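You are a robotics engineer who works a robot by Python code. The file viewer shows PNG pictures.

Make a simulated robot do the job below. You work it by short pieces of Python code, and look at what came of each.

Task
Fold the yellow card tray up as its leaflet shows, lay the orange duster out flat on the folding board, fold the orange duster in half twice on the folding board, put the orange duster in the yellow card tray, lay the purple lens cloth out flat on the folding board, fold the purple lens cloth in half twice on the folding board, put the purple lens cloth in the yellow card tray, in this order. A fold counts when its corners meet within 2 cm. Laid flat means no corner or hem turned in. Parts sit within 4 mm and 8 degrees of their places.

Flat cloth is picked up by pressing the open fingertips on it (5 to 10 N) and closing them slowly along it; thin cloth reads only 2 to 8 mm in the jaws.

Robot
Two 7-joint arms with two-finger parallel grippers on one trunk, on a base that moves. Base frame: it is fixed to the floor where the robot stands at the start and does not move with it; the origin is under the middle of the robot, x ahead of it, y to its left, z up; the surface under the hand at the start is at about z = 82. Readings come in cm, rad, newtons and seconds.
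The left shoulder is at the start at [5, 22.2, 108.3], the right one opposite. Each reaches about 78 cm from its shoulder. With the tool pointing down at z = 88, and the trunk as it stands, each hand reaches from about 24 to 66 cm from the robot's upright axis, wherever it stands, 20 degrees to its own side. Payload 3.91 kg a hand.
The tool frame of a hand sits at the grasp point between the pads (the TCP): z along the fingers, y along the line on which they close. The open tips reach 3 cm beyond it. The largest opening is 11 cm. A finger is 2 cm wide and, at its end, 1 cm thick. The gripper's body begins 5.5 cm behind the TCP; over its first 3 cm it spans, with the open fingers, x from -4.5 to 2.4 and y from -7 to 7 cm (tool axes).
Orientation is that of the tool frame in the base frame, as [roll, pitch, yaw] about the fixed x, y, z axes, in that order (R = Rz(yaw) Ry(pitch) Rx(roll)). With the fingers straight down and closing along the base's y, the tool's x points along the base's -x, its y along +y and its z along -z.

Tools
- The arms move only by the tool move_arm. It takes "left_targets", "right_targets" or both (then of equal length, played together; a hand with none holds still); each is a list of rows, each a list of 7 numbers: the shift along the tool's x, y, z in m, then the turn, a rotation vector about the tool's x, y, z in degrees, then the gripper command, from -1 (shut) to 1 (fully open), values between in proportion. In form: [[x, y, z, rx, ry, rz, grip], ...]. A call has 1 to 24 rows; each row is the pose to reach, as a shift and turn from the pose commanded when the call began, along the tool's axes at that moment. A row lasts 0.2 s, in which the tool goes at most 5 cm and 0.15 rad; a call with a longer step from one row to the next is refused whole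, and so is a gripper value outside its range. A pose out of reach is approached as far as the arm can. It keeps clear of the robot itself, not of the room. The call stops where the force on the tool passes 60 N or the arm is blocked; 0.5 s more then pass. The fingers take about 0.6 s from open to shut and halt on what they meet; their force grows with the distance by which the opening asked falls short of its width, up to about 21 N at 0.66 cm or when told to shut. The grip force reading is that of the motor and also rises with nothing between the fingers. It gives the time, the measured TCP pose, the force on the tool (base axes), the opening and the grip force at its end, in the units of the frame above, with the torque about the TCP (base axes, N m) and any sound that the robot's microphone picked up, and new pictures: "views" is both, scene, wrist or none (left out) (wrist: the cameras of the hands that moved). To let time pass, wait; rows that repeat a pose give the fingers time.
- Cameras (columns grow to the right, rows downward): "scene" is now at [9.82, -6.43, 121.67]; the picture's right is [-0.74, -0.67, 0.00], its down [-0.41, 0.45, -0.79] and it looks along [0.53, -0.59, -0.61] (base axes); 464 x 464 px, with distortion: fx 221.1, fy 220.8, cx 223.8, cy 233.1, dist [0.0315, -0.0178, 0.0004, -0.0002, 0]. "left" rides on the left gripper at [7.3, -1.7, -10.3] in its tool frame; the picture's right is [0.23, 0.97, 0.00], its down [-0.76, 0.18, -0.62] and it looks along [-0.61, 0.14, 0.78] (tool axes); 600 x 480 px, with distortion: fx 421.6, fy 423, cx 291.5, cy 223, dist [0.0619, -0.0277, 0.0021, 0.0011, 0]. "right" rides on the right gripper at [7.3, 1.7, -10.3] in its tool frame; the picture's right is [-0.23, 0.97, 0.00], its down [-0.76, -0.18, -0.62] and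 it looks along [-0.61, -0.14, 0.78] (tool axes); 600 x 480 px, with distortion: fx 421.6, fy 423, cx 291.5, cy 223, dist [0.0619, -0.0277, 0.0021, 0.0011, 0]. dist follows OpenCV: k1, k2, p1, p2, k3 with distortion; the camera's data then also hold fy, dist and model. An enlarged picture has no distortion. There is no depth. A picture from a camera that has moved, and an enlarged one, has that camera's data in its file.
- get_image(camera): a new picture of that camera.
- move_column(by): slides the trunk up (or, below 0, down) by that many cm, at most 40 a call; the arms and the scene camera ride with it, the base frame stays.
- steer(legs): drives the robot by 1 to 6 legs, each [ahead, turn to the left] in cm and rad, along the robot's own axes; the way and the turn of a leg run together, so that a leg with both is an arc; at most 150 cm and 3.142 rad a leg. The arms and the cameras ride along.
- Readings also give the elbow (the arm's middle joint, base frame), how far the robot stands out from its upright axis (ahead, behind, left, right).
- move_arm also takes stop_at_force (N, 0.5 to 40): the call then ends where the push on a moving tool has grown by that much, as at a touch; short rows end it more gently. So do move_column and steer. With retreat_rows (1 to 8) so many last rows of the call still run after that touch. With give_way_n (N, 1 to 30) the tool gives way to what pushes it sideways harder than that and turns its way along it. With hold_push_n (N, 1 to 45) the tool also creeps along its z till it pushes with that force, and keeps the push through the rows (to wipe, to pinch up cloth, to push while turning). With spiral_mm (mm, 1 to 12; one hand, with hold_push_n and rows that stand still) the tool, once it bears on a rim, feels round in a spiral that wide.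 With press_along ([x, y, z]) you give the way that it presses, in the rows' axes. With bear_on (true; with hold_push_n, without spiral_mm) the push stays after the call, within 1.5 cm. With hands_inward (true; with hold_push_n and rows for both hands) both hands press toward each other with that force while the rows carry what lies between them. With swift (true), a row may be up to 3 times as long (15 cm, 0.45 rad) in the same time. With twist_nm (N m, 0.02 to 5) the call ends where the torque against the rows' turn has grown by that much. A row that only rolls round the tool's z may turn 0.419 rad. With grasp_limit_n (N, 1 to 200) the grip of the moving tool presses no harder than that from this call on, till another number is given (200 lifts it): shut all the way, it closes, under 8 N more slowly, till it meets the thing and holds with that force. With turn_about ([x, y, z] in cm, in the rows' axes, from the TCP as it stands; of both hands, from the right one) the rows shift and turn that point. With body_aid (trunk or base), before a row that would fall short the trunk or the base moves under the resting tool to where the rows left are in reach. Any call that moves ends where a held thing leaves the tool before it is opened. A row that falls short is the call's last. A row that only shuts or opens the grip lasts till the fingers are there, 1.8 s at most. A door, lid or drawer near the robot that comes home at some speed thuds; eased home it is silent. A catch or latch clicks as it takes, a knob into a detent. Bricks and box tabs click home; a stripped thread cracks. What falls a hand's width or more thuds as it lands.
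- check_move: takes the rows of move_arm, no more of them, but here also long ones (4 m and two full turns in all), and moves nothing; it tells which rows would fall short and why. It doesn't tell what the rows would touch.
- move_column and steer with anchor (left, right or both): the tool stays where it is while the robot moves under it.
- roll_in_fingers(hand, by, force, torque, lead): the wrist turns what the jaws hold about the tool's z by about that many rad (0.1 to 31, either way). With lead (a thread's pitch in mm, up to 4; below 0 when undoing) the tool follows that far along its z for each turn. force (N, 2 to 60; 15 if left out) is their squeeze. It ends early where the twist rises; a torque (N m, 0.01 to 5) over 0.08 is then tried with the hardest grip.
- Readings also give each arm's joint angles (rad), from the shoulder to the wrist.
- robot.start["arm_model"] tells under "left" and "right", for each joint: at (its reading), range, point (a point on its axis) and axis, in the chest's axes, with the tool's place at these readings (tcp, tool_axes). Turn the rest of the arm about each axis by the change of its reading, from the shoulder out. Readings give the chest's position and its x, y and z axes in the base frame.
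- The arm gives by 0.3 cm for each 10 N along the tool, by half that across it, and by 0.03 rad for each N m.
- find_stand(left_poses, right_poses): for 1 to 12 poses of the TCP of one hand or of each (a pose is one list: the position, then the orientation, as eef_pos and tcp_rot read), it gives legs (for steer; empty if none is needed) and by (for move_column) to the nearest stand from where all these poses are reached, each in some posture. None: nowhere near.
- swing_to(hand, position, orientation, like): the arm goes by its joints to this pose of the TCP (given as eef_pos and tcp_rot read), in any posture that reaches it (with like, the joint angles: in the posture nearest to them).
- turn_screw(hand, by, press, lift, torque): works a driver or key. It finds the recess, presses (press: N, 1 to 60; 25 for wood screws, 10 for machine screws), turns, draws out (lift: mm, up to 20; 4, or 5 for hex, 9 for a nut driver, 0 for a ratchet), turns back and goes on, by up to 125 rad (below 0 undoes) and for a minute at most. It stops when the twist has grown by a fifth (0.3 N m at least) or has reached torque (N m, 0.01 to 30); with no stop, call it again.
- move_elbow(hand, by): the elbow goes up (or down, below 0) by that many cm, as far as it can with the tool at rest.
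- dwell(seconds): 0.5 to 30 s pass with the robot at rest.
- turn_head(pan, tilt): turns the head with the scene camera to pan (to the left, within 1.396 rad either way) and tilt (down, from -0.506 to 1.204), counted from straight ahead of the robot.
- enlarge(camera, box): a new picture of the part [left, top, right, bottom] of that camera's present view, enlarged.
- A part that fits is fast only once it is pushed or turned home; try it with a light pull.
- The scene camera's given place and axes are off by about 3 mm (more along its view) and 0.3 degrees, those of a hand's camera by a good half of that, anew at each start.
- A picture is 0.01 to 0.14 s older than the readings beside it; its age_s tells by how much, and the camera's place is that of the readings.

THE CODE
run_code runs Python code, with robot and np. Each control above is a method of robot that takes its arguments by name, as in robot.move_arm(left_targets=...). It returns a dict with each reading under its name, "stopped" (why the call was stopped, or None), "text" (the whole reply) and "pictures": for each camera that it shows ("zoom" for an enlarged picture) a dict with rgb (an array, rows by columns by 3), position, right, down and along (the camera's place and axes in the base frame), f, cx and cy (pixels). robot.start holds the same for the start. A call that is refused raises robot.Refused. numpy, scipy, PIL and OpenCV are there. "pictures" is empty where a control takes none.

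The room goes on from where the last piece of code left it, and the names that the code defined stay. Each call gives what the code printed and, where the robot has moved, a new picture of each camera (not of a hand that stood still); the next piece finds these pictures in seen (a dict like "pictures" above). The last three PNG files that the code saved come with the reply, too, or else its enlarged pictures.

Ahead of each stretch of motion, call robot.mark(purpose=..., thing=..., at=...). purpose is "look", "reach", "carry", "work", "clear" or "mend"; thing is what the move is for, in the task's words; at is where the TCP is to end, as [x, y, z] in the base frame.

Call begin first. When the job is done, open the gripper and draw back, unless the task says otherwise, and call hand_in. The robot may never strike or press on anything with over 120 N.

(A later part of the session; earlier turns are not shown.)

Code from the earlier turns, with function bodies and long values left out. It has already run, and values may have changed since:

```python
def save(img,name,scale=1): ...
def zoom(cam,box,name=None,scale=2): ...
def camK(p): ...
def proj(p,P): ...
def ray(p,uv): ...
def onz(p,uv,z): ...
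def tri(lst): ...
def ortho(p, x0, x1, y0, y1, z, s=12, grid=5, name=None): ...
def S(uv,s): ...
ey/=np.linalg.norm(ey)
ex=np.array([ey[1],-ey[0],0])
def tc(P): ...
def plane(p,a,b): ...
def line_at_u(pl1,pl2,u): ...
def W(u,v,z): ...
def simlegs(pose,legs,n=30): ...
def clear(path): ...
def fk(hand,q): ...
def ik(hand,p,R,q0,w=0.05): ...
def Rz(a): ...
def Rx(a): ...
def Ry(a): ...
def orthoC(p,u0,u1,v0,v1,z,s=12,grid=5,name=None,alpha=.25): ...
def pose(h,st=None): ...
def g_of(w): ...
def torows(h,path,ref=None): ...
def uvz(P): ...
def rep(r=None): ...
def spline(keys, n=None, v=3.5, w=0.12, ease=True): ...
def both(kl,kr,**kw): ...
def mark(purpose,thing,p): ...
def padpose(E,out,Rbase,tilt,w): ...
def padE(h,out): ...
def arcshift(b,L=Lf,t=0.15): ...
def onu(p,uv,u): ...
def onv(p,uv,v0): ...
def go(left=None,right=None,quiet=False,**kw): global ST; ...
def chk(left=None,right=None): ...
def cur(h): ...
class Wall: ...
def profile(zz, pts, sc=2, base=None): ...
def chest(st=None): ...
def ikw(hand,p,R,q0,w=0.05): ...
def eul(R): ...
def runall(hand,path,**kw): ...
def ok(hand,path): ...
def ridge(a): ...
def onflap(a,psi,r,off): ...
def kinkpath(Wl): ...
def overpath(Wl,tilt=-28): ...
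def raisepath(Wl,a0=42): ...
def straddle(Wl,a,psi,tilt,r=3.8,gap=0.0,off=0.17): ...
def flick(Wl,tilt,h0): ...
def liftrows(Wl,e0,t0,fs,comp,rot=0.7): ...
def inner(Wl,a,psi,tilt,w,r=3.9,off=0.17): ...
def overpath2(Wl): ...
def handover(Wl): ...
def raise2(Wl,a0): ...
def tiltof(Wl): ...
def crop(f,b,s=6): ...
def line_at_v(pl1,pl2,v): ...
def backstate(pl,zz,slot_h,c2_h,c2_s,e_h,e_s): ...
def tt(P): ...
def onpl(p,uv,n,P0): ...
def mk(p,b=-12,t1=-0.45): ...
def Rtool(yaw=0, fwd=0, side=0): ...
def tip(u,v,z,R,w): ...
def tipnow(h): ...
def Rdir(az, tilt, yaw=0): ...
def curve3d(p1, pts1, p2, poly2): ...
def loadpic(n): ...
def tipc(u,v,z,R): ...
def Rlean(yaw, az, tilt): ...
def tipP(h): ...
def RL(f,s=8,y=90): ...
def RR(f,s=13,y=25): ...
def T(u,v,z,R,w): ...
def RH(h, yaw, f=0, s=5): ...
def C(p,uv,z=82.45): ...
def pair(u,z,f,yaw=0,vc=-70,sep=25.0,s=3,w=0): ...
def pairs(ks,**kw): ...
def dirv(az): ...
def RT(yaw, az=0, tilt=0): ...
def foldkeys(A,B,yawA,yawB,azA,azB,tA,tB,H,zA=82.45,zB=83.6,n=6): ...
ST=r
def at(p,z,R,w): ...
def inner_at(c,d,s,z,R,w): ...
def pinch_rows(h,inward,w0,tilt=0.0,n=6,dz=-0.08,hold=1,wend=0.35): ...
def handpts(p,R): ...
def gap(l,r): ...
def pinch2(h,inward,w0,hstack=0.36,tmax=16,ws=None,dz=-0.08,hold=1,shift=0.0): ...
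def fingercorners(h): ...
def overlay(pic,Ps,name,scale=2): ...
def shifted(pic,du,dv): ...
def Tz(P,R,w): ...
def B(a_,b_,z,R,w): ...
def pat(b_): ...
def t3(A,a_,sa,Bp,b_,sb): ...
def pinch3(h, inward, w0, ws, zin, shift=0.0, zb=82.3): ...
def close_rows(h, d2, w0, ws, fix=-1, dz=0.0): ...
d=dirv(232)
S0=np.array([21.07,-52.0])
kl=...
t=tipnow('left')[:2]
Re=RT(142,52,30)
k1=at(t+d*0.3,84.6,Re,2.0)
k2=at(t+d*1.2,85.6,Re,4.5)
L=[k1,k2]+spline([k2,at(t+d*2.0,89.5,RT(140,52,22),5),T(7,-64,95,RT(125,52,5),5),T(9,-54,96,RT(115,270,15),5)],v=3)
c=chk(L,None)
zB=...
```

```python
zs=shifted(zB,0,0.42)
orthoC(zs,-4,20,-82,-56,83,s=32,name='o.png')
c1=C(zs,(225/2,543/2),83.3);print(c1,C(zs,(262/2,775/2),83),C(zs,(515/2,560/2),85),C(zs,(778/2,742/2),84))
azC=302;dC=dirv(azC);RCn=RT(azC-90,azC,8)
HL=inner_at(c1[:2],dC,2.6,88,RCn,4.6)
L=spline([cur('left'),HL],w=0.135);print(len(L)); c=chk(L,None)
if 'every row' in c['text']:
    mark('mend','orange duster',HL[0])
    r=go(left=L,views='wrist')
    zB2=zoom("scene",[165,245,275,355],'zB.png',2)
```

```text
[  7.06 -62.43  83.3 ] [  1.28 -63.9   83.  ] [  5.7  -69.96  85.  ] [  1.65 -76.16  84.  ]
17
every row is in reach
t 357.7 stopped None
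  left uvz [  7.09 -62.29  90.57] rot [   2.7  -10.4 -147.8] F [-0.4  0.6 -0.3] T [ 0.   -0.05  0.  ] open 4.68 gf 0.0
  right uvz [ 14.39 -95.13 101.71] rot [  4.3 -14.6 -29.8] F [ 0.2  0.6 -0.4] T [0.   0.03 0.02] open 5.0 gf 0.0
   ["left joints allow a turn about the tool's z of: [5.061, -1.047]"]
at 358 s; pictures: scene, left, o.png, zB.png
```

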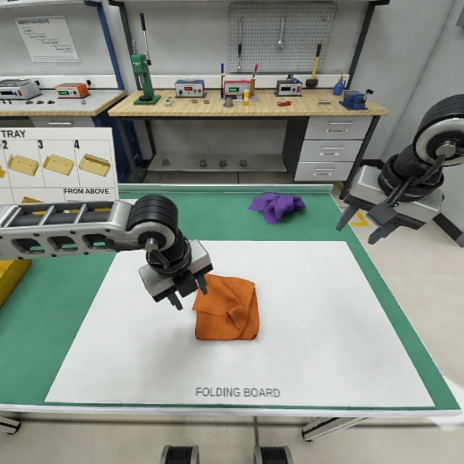

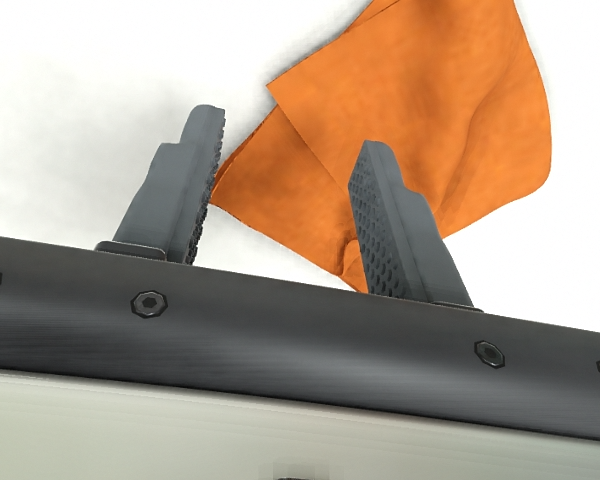

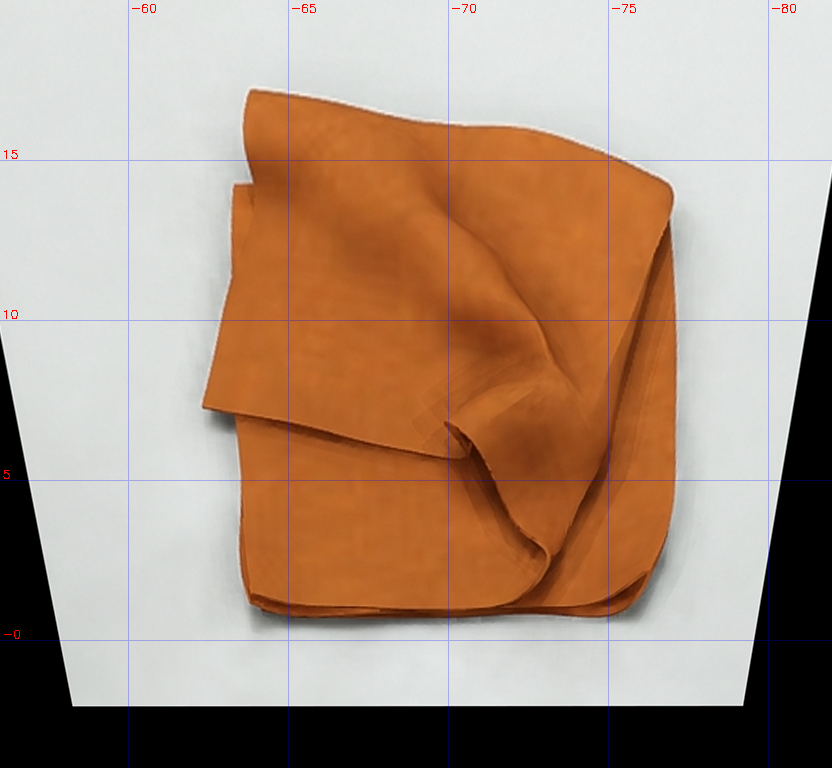

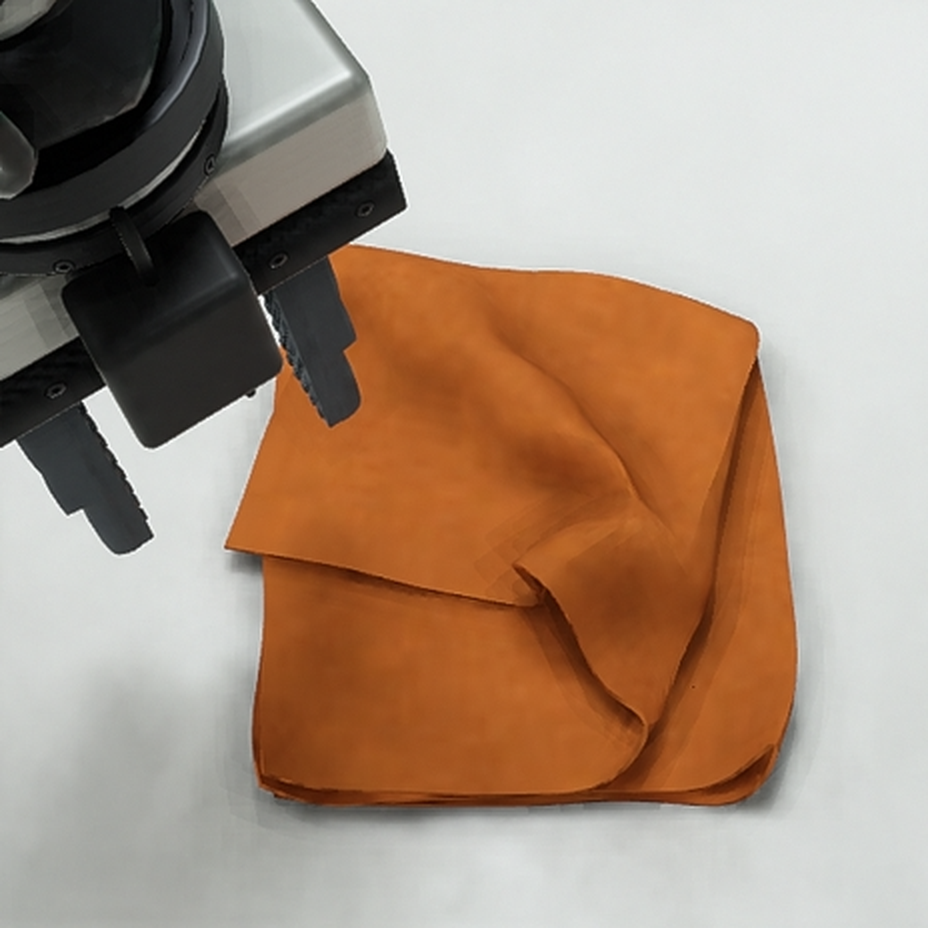

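```python
pl=seen['left'];zs=shifted(zB2,0,0.42)
print('corner1',t3(pl,(265,85),1,zs,(224,548),2))
print('low corners',t3(pl,(212,202),1,zs,(262,780),2))
a1=zoom('left',[180,40,420,232],'zl.png',1.5)
a2=zoom('left',[290,160,450,288],'zl2.png',1.4)
```

```text
corner1 (array([  7.26, -62.12,  82.72]), 0.19)
low corners (array([  1.09, -63.88,  83.4 ]), 0.05)
at 358 s; pictures: zl.png, zl2.png
```

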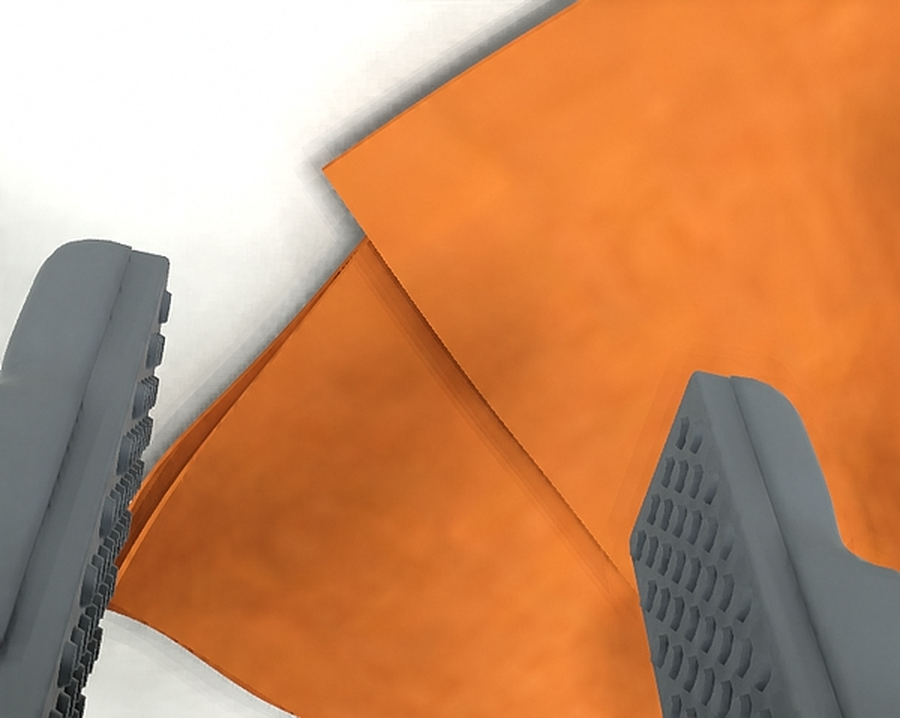

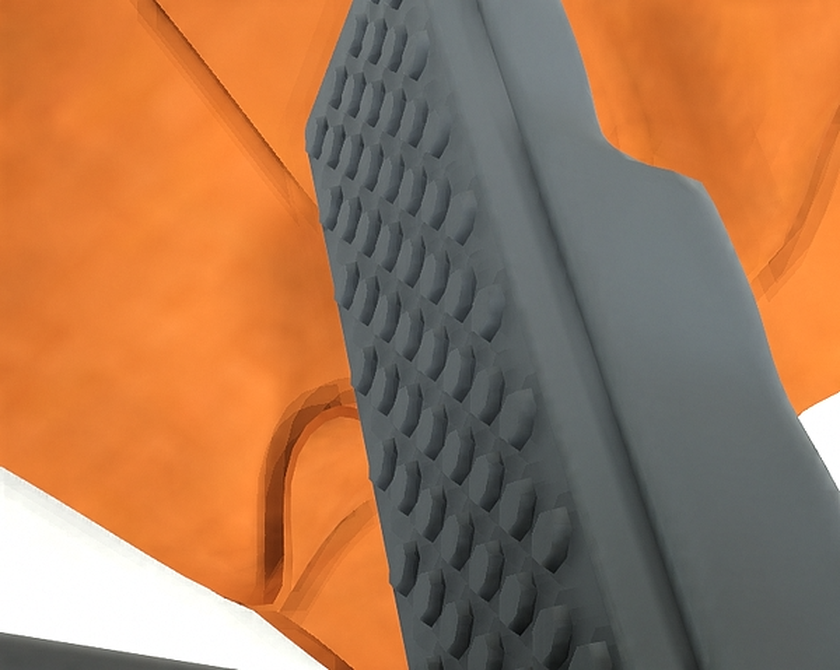

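```python
def heel(u,v,z,R,w,d2):
    # pose that puts the outer heel line (finger on the -d side) at (u,v,z)
    d=np.array([*(d2[0]*ex+d2[1]*ey)[:2],0.]); sg=np.sign(R[:,1]@d)
    return (W(u,v,z)-R@np.array([0,-sg*(w/2+0.9),3.0]),R,g_of(w))
RD1=RT(180,270,22); dD=dirv(270)
k=[cur('left'),heel(7.6,-62.3,85,RT(188,275,19),3.2,dD),heel(7.6,-62.35,82.9,RD1,3,dD)]
L=spline(k,v=1.8,w=0.12); c=chk(L+[heel(1,-62,82.3,RD1,3,dD)],None)
if 'every row' in c['text']:
    r=go(left=L,views='wrist')
    a1=zoom('left',[150,40,390,232],'zl.png',1.5)
    zB2=zoom("scene",[170,275,230,335],'zB.png',1.8)
    overlay(a1,np.array([W(7.26,-62.12,82.6),W(7.6,-62.35,82.45),W(6.6,-62.35,82.45),W(8.6,-62.35,82.45)]),'zl.png',1.5)
```

```text
every row is in reach
t 359.8 stopped None
  left uvz [  7.49 -63.43  86.33] rot [  -0.4  -34.5 -176.6] F [0.4 0.7 0.4] T [0.01 0.01 0.02] open 3.07 gf 0.1
  right uvz [ 14.39 -95.13 101.71] rot [  4.3 -14.6 -29.8] F [ 0.  -0.5 -0.4] T [ 0.01 -0.01 -0.02] open 5.0 gf 0.1
   ["left joints allow a turn about the tool's z of: [4.189, -1.745]"]
at 360 s; pictures: scene, left, zB.png, zl.png
```

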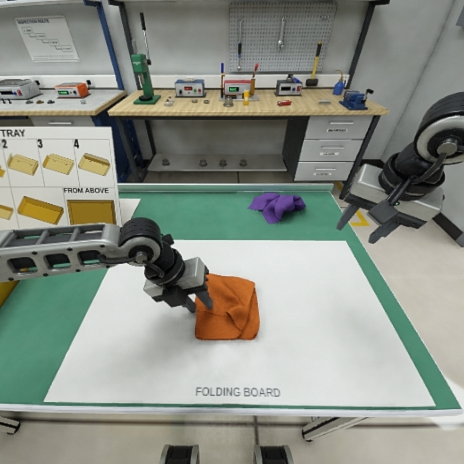

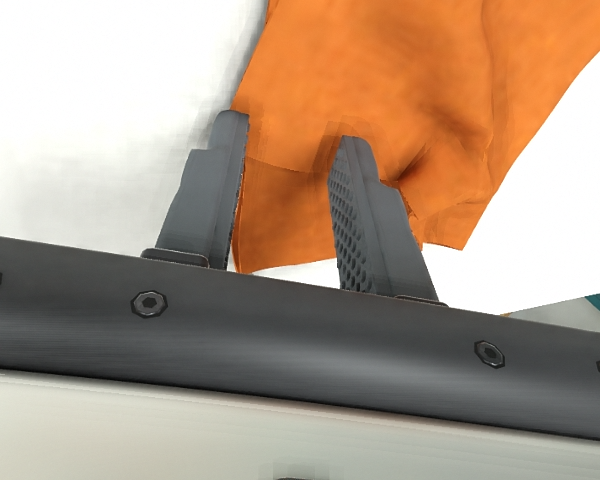

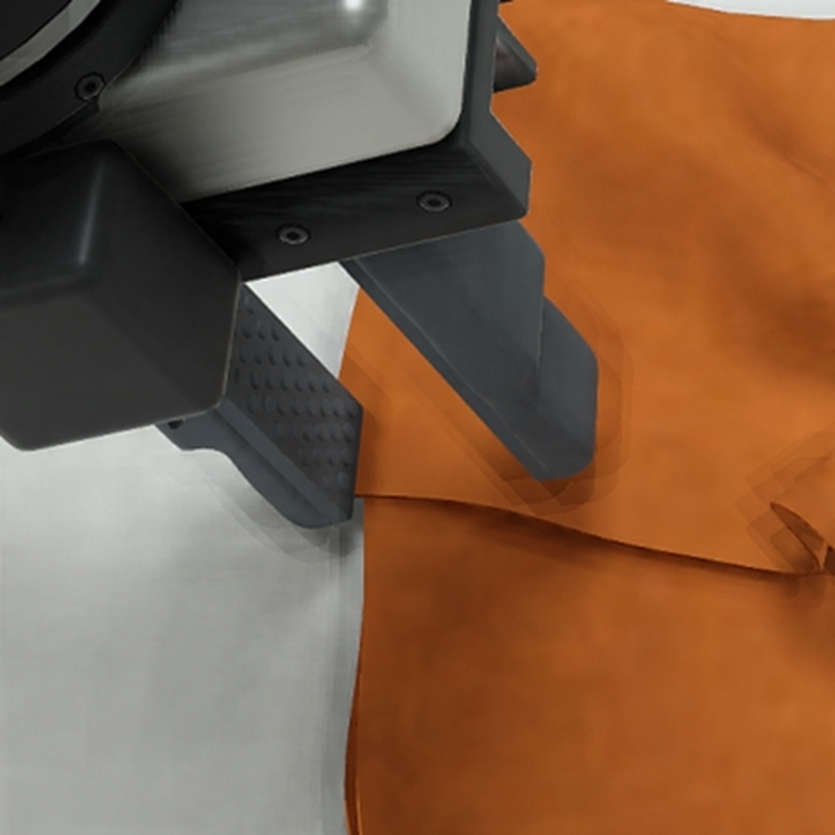

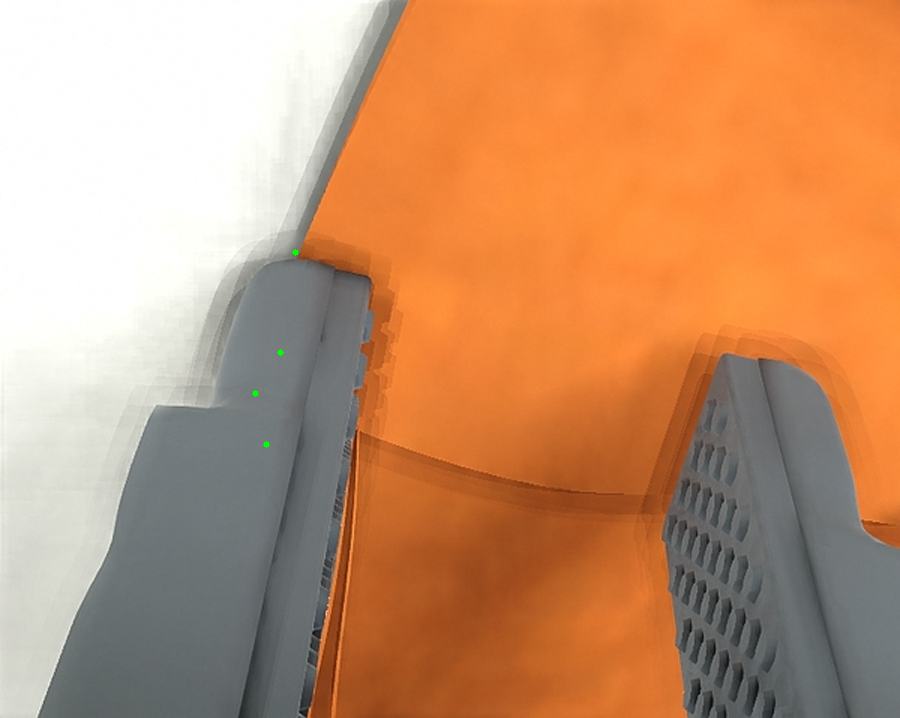

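```python
def rel(h,du,dv,dz,R=None,g=None):
    p,R0,g0=cur(h); return (p+du*np.r_[ex[:2],0]+dv*np.r_[ey[:2],0]+np.array([0,0,dz]),R0 if R is None else R,g0 if g is None else g)
k=rel('left',0,0,-0.15)
r=go(left=[k,k],hold_push_n=3.5,quiet=True); print(r['left_wrist_force'],tipnow('left'))
L=[rel('left',-0.5,0.4,0),rel('left',-1.4,0.65,0),rel('left',-2.4,0.7,0),rel('left',-3.2,0.7,0)]
r=go(left=L,views='wrist')
zB2=zoom("scene",[165,245,275,355],'zB.png',2)
```

```text
[-0.1, 1.5, 5.7] [  7.61 -64.67  83.39]
t 361.5 stopped None
  left uvz [  4.57 -62.82  86.17] rot [   0.   -34.5 -176.6] F [ 0.2 -1.1  6.7] T [ 0.08 -0.02 -0.01] open 3.02 gf 0.0
  right uvz [ 14.37 -95.13 101.72] rot [  4.3 -14.6 -29.8] F [-0.1 -0.5 -0.1] T [ 0.03 -0.01 -0.01] open 5.0 gf 0.0
   ["left joints allow a turn about the tool's z of: [4.363, -1.745]"]
at 362 s; pictures: scene, left, zB.png
```

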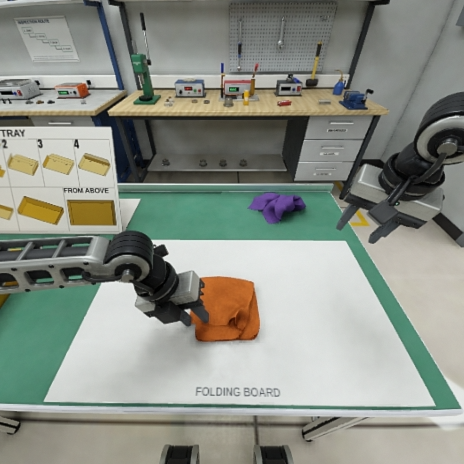

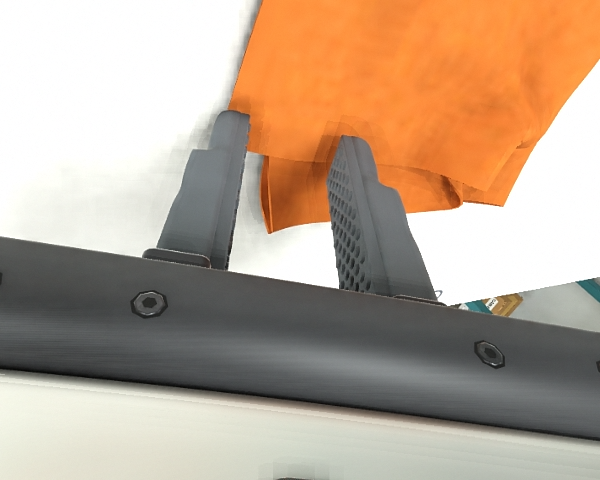

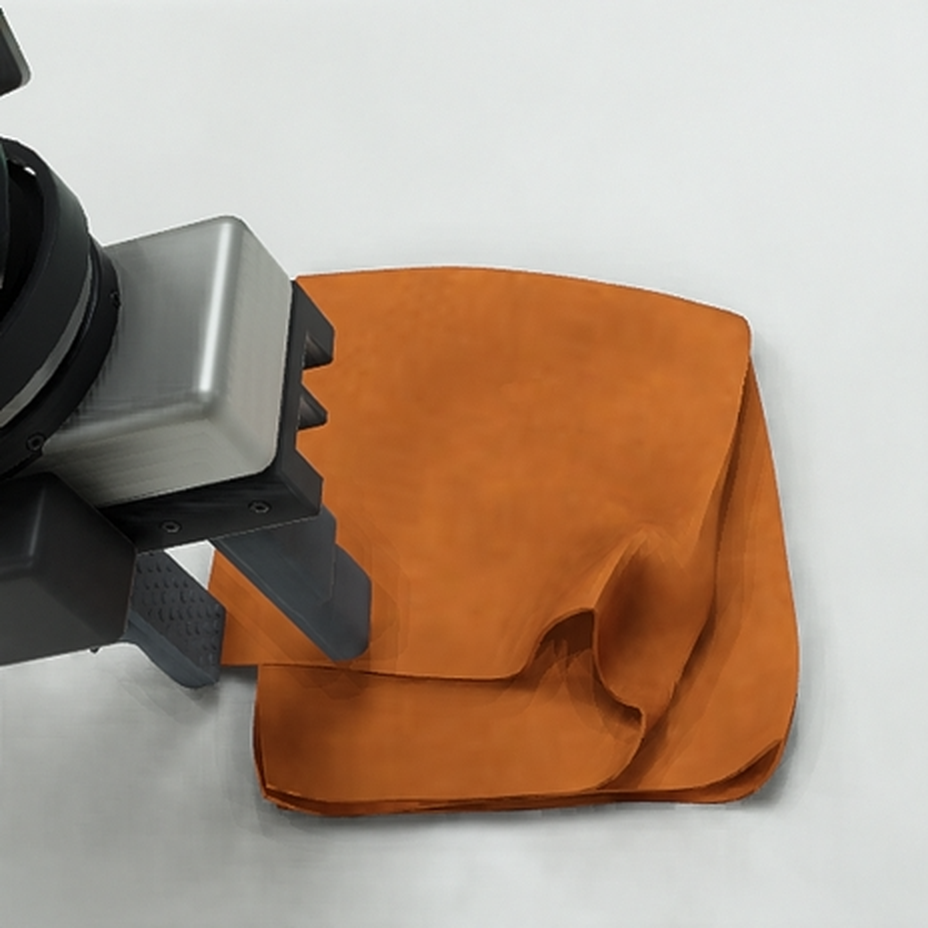

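```python
L=[rel('left',-0.8,0,0),rel('left',-1.7,-0.05,0),rel('left',-2.6,-0.1,0),rel('left',-3.3,-0.15,0)]
RHov=T(3.0,-75.5,90,RT(-20,90,12),4.5)
Rr=spline([cur('right'),T(8,-86,96,RT(-25,60,10),4.5),RHov],v=3.5)
L=L+[L[-1]]*(len(Rr)-len(L))
print([float(round(gap(l,r_),1)) for l,r_ in zip(L,Rr)]); c=chk(L,Rr)
if 'every row' in c['text']:
    r=go(left=L,right=Rr,views='both')
    zB2=zoom("scene",[165,245,275,355],'zB.png',2)
```

```text
[22.5, 21.2, 19.7, 18.0, 15.9, 13.2, 10.6, 8.2, 6.2, 4.7]
every row is in reach
t 364.0 stopped None
  left uvz [  1.05 -62.87  86.18] rot [  -0.2  -34.2 -176.6] F [0.7 0.1 4.3] T [ 0.08 -0.03 -0.02] open 3.06 gf 0.0
  right uvz [  3.17 -76.22  92.78] rot [ 11.9   1.9 -20. ] F [-0.4 -0.2  0.2] T [ 0.01 -0.01  0.  ] open 4.52 gf 0.0
   ["left joints allow a turn about the tool's z of: [4.887, -2.269]", "right joints allow a turn about the tool's z of: [4.363, -1.745]"]
at 364 s; pictures: scene, right, left, zB.png
```

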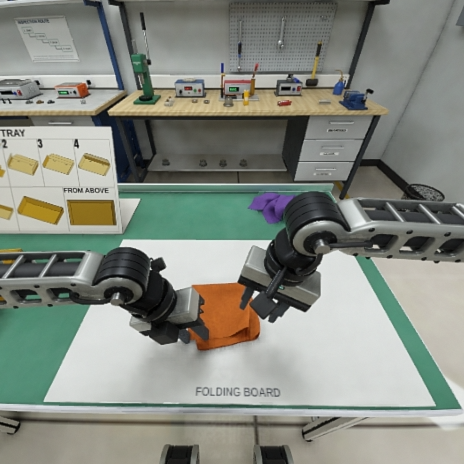

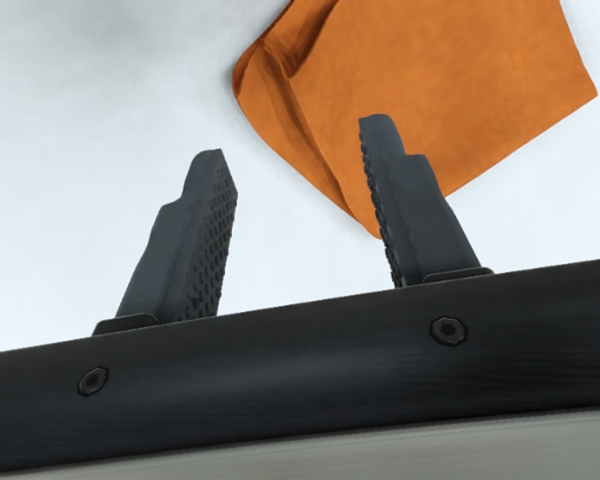

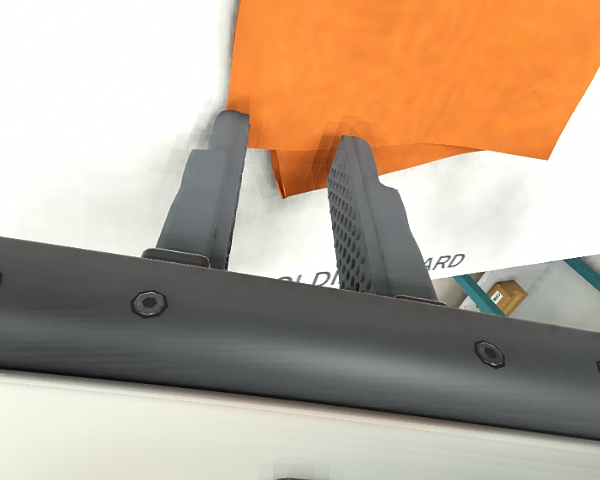

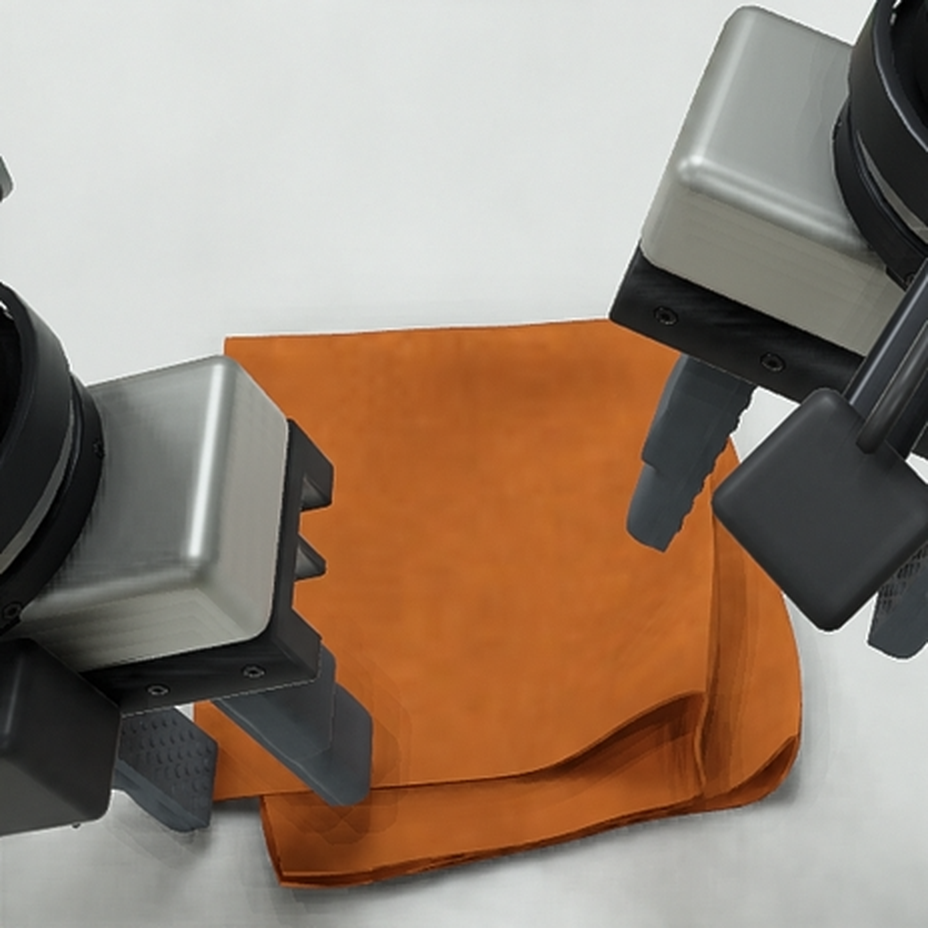

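```python
pl=seen['left'];pr=seen['right'];zs=shifted(zB2,0,0.42)
print('spine L',t3(pr,(597,95),1,zs,(225,337),2))
print('low corners',t3(pl,(283,198),1,zs,(279,880),2))
print('top fold end',t3(pl,(548,160),1,zs,(702,692),2),t3(pl,(548,160),1,pr,(290,78),1))
print('apex',C(pr,(378,238),83),'lower fold end',t3(pr,(234,75),1,zs,(795,738),2))
print('layer1 edge',C(pl,(250,148),82.5),C(pl,(330,149),83),C(pl,(228,108),82.5),C(pl,(240,2),82.9))
orthoC(zs,-4,20,-82,-56,83,s=32,name='o.png')
a2=zoom('right',[200,0,420,176],'zr.png',1.4)
a3=zoom("scene",[185,318,265,358+40],'z30.png',2)
```

```text
spine L (array([ 12.01, -62.14,  85.48]), 0.09)
low corners (array([ -1.13, -64.48,  83.13]), 0.03)
top fold end (array([  2.11, -74.27,  85.63]), 0.01) (array([  2.22, -74.  ,  85.78]), 0.02)
apex [ 14.53 -74.83  83.  ] lower fold end (array([  0.35, -75.86,  87.47]), 0.18)
layer1 edge [  0.71 -62.95  82.5 ] [  1.   -65.95  83.  ] [  2.21 -61.92  82.5 ] [  5.46 -61.7   82.9 ]
at 364 s; pictures: o.png, zr.png, z30.png
```

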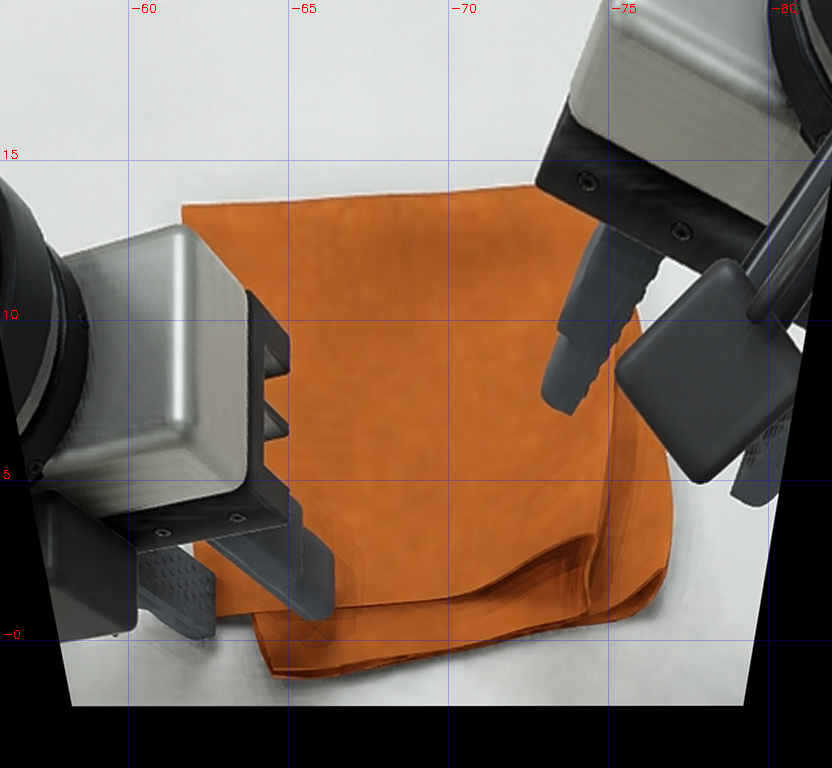

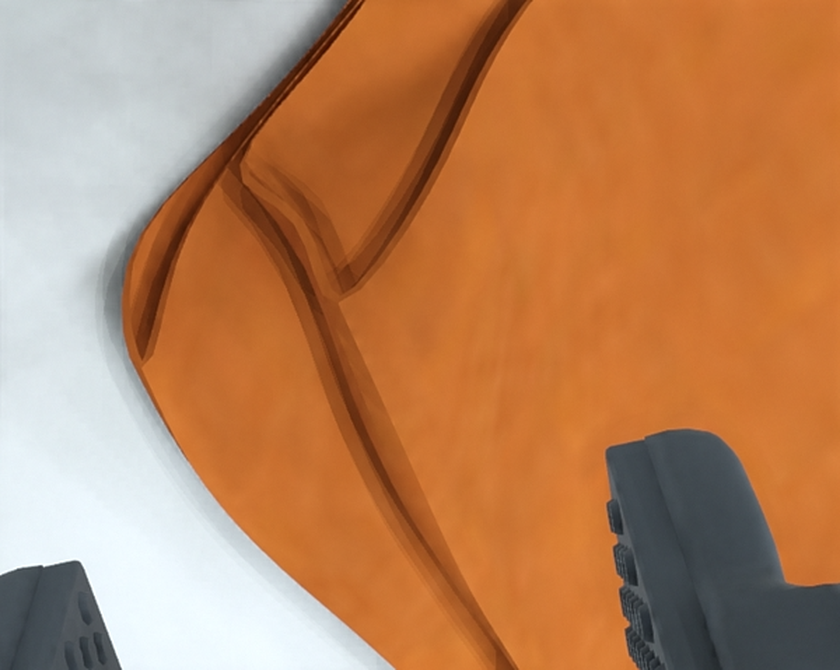

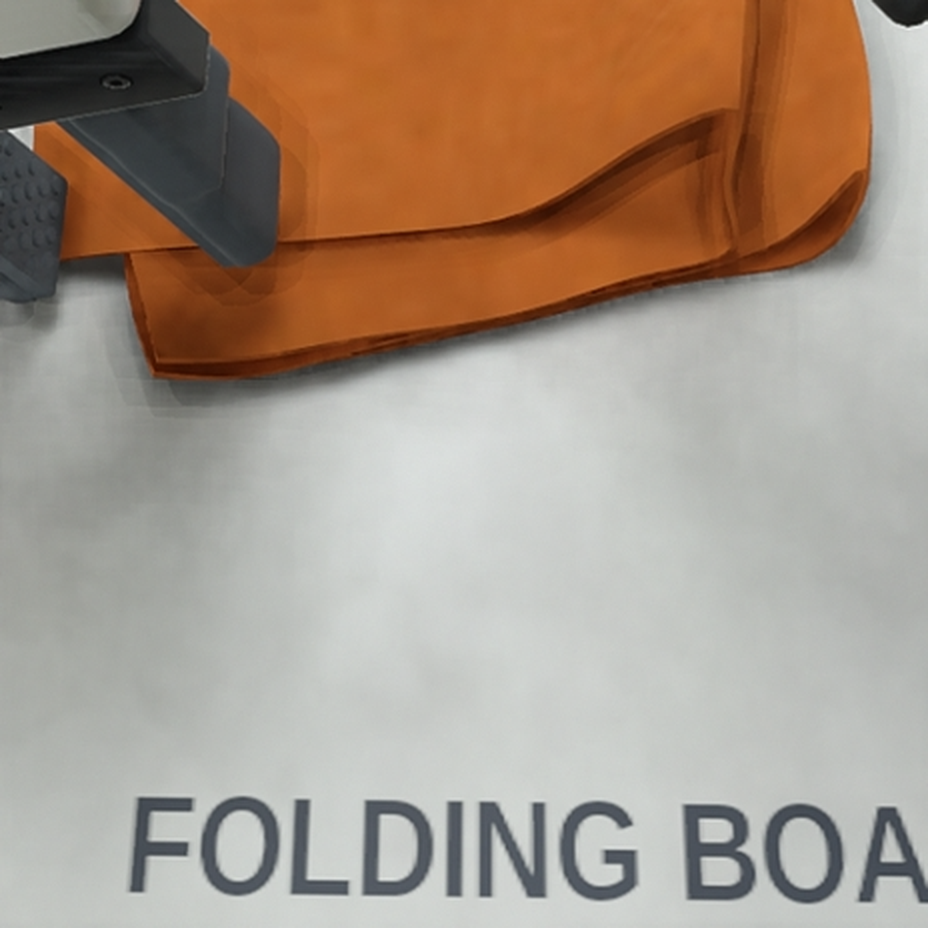

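```python
ps=robot.get_image(camera='scene')['pictures']['scene']
pl=robot.get_image(camera='left')['pictures']['left']
pr=robot.get_image(camera='right')['pictures']['right']
c=proj(ps,W(6,-70,83)[None])[0]; print(c)
zs=zoom('scene',[int(c[0]-55),int(c[1]-55),int(c[0]+55),int(c[1]+55)],'a.png',2)
save(pl['rgb'],'b.png',2); save(pr['rgb'],'c.png',2)
print(tipnow('left'),tipnow('right'))
print(uvz(pl['position']),uvz(pr['position']))
```

```text
[224.3007317  314.45860859]
[  1.04 -63.99  83.4 ] [  3.18 -75.6   89.85]
[  8.28 -57.66  94.98] [ -3.12 -74.27 103.86]
at 364 s; pictures: a.png, b.png, c.png
```

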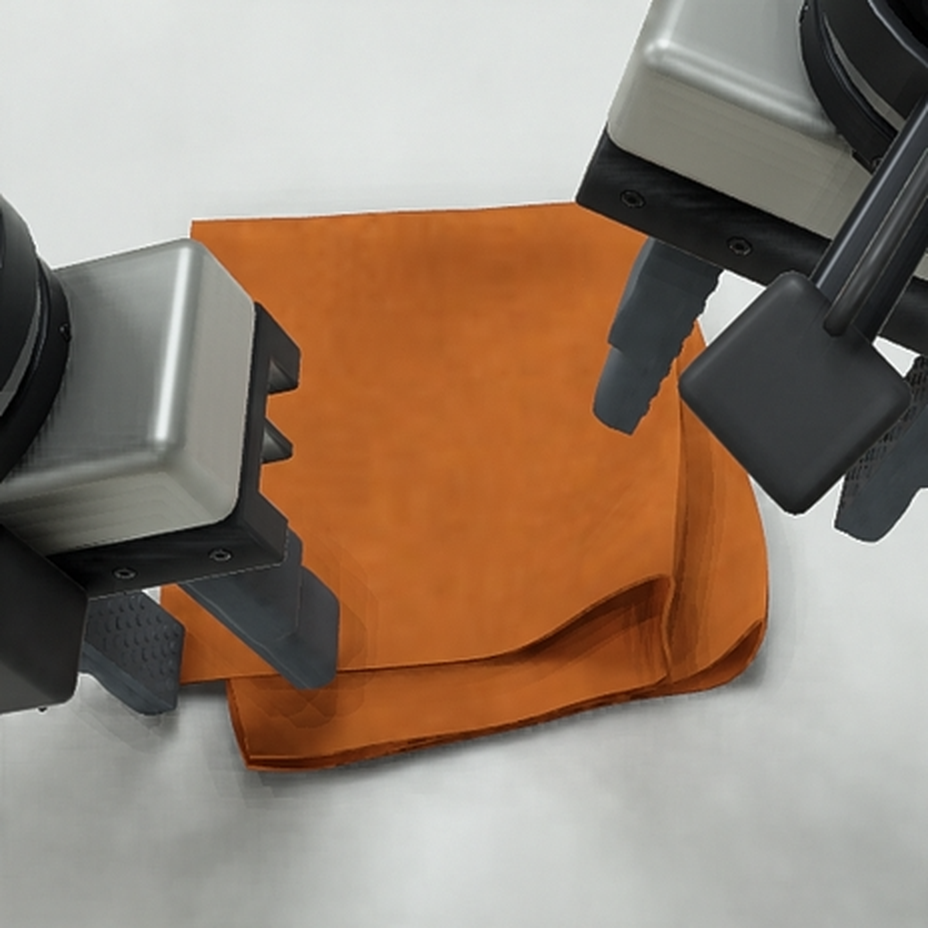

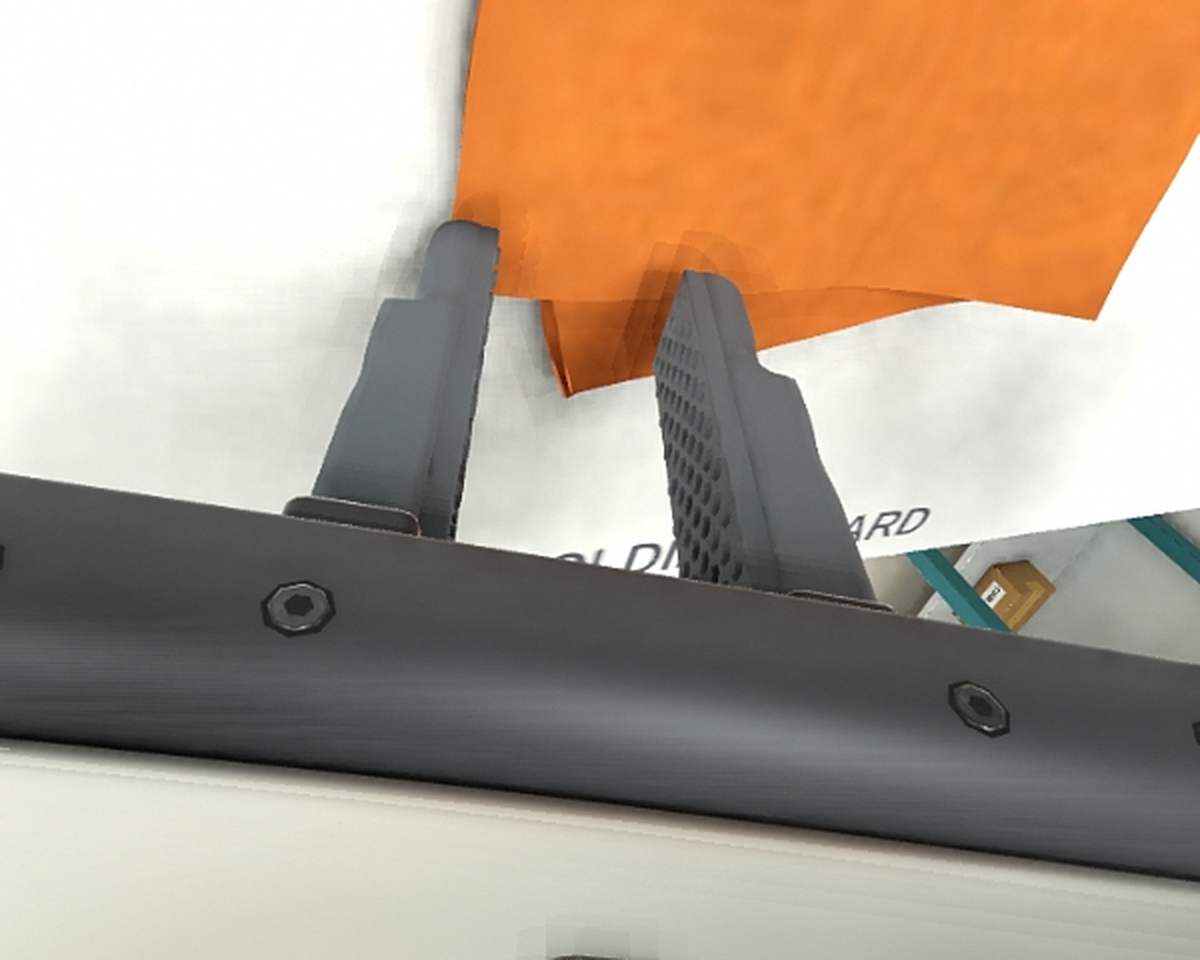

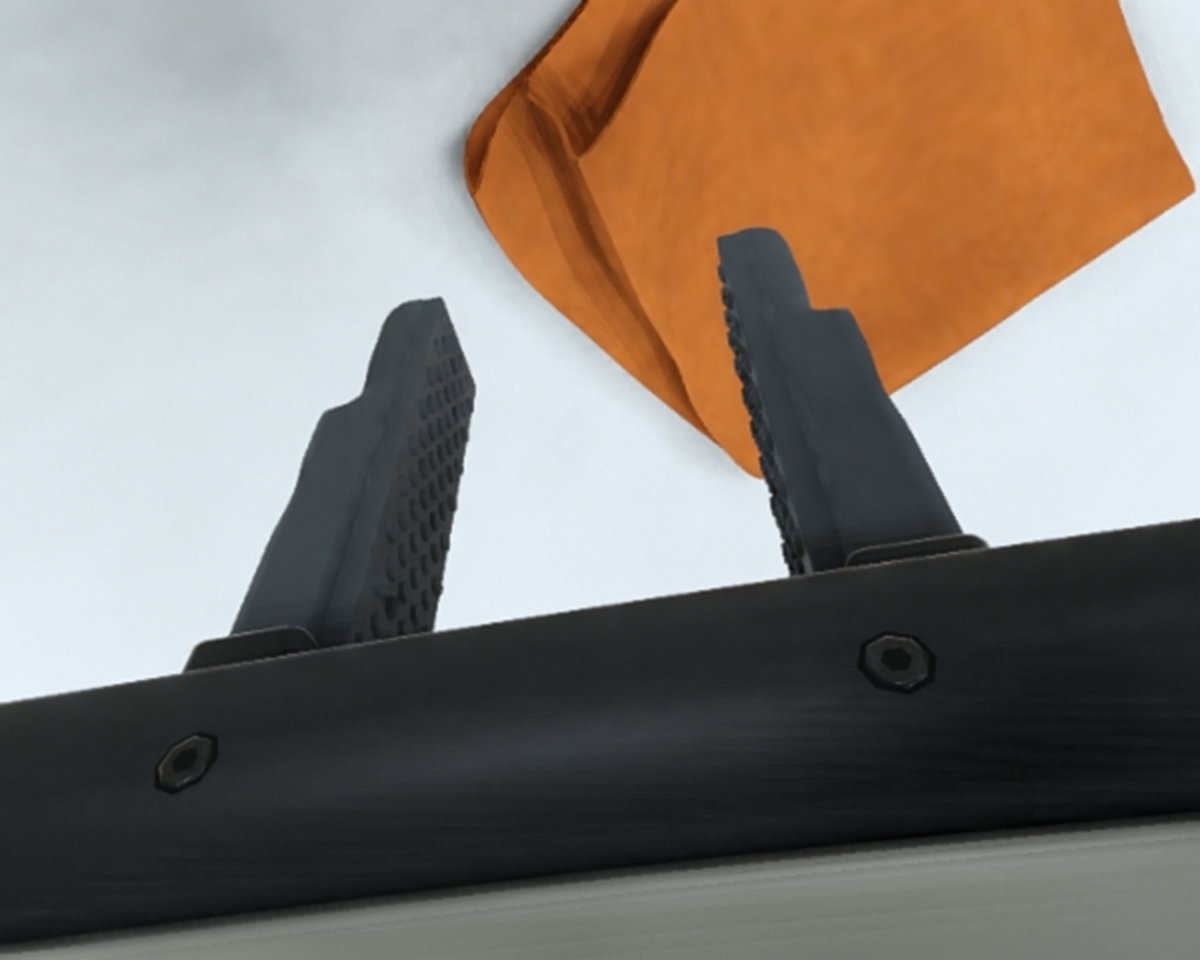

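```python
zs2=shifted(zs,0,0.42)
print('spine L: left+scene',t3(pl,(1097,320),2,zs2,(192,220),2),' left+right',t3(pl,(1097,320),2,pr,(1194,185),2))
print('low corner',t3(pl,(567,396),2,zs2,(248,767),2))
for q in [(567,396),(760,350),(960,300)]:
    print(q,[C(pl,(q[0]/2,q[1]/2),z).round(1) for z in (82.5,83.1)])
print('apex right cam',[C(pr,(762/2,478/2),z).round(1) for z in (82.5,83.5,84.5)])
zl=zoom('left',[400,60,600,260],'a.png',2)
zr=zoom('right',[200,0,420,200],'b.png',2)
print(ST['text'])
```

```text
spine L: left+scene (array([  6.78, -63.05,  92.32]), 0.53)  left+right (array([  6.3 , -65.58,  91.12]), 0.97)
low corner (array([ -1.19, -64.54,  83.06]), 0.03)
(567, 396) [array([ -1.6, -64.8,  82.5]), array([ -1.2, -64.5,  83.1])]
(760, 350) [array([ -0.6, -69.3,  82.5]), array([ -0.2, -68.7,  83.1])]
(960, 300) [array([  0.6, -74.5,  82.5]), array([  1. , -73.6,  83.1])]
apex right cam [array([ 15.2, -74.7,  82.5]), array([ 14.3, -74.7,  83.5]), array([ 13.4, -74.7,  84.5])]
time: 364.0
left_eef_pos: [29.72, -88.4, 86.18]
left_tcp_rot: [2.759, 0.003, -0.226]
left_wrist_force: [0.7, -0.1, 4.3]
left_torque: [0.07, -0.05, -0.02]
left_opening: 3.06
left_finger_force: 0.0
left_joint angles: [1.166, 0.801, -1.625, 2.222, -1.951, 1.091, 1.435]
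left_elbow: [32.68, -53.01, 107.55]
right_eef_pos: [28.79, -101.88, 92.78]
right_tcp_rot: [2.944, -0.068, 2.571]
right_wrist_force: [-0.4, -0.1, 0.2]
right_torque: [0.01, -0.01, 0.0]
right_opening: 4.52
right_finger_force: 0.0
right_joint angles: [1.34, 0.66, -1.515, 2.192, -1.763, 1.396, -1.269]
right_elbow: [18.1, -132.7, 110.67]
left joints allow a turn about the tool's z of: [4.887, -2.269]
right joints allow a turn about the tool's z of: [4.363, -1.745]
trunk travel left (down, up): [-40.5, 7.7]
robot x, y, heading: [-1.31, -88.44, -0.224]
stands out: [40.6, 29.3, 48.2, 44.8]
chest position: [-1.46, -88.46, 116.28]
chest axes: [[0.9747, -0.2237, 0.0001], [0.2237, 0.9747, 0.0001], [-0.0001, 0.0, 1.0]]
head pan, tilt: [0.0, 0.752]
at 364 s; pictures: a.png, b.png
```

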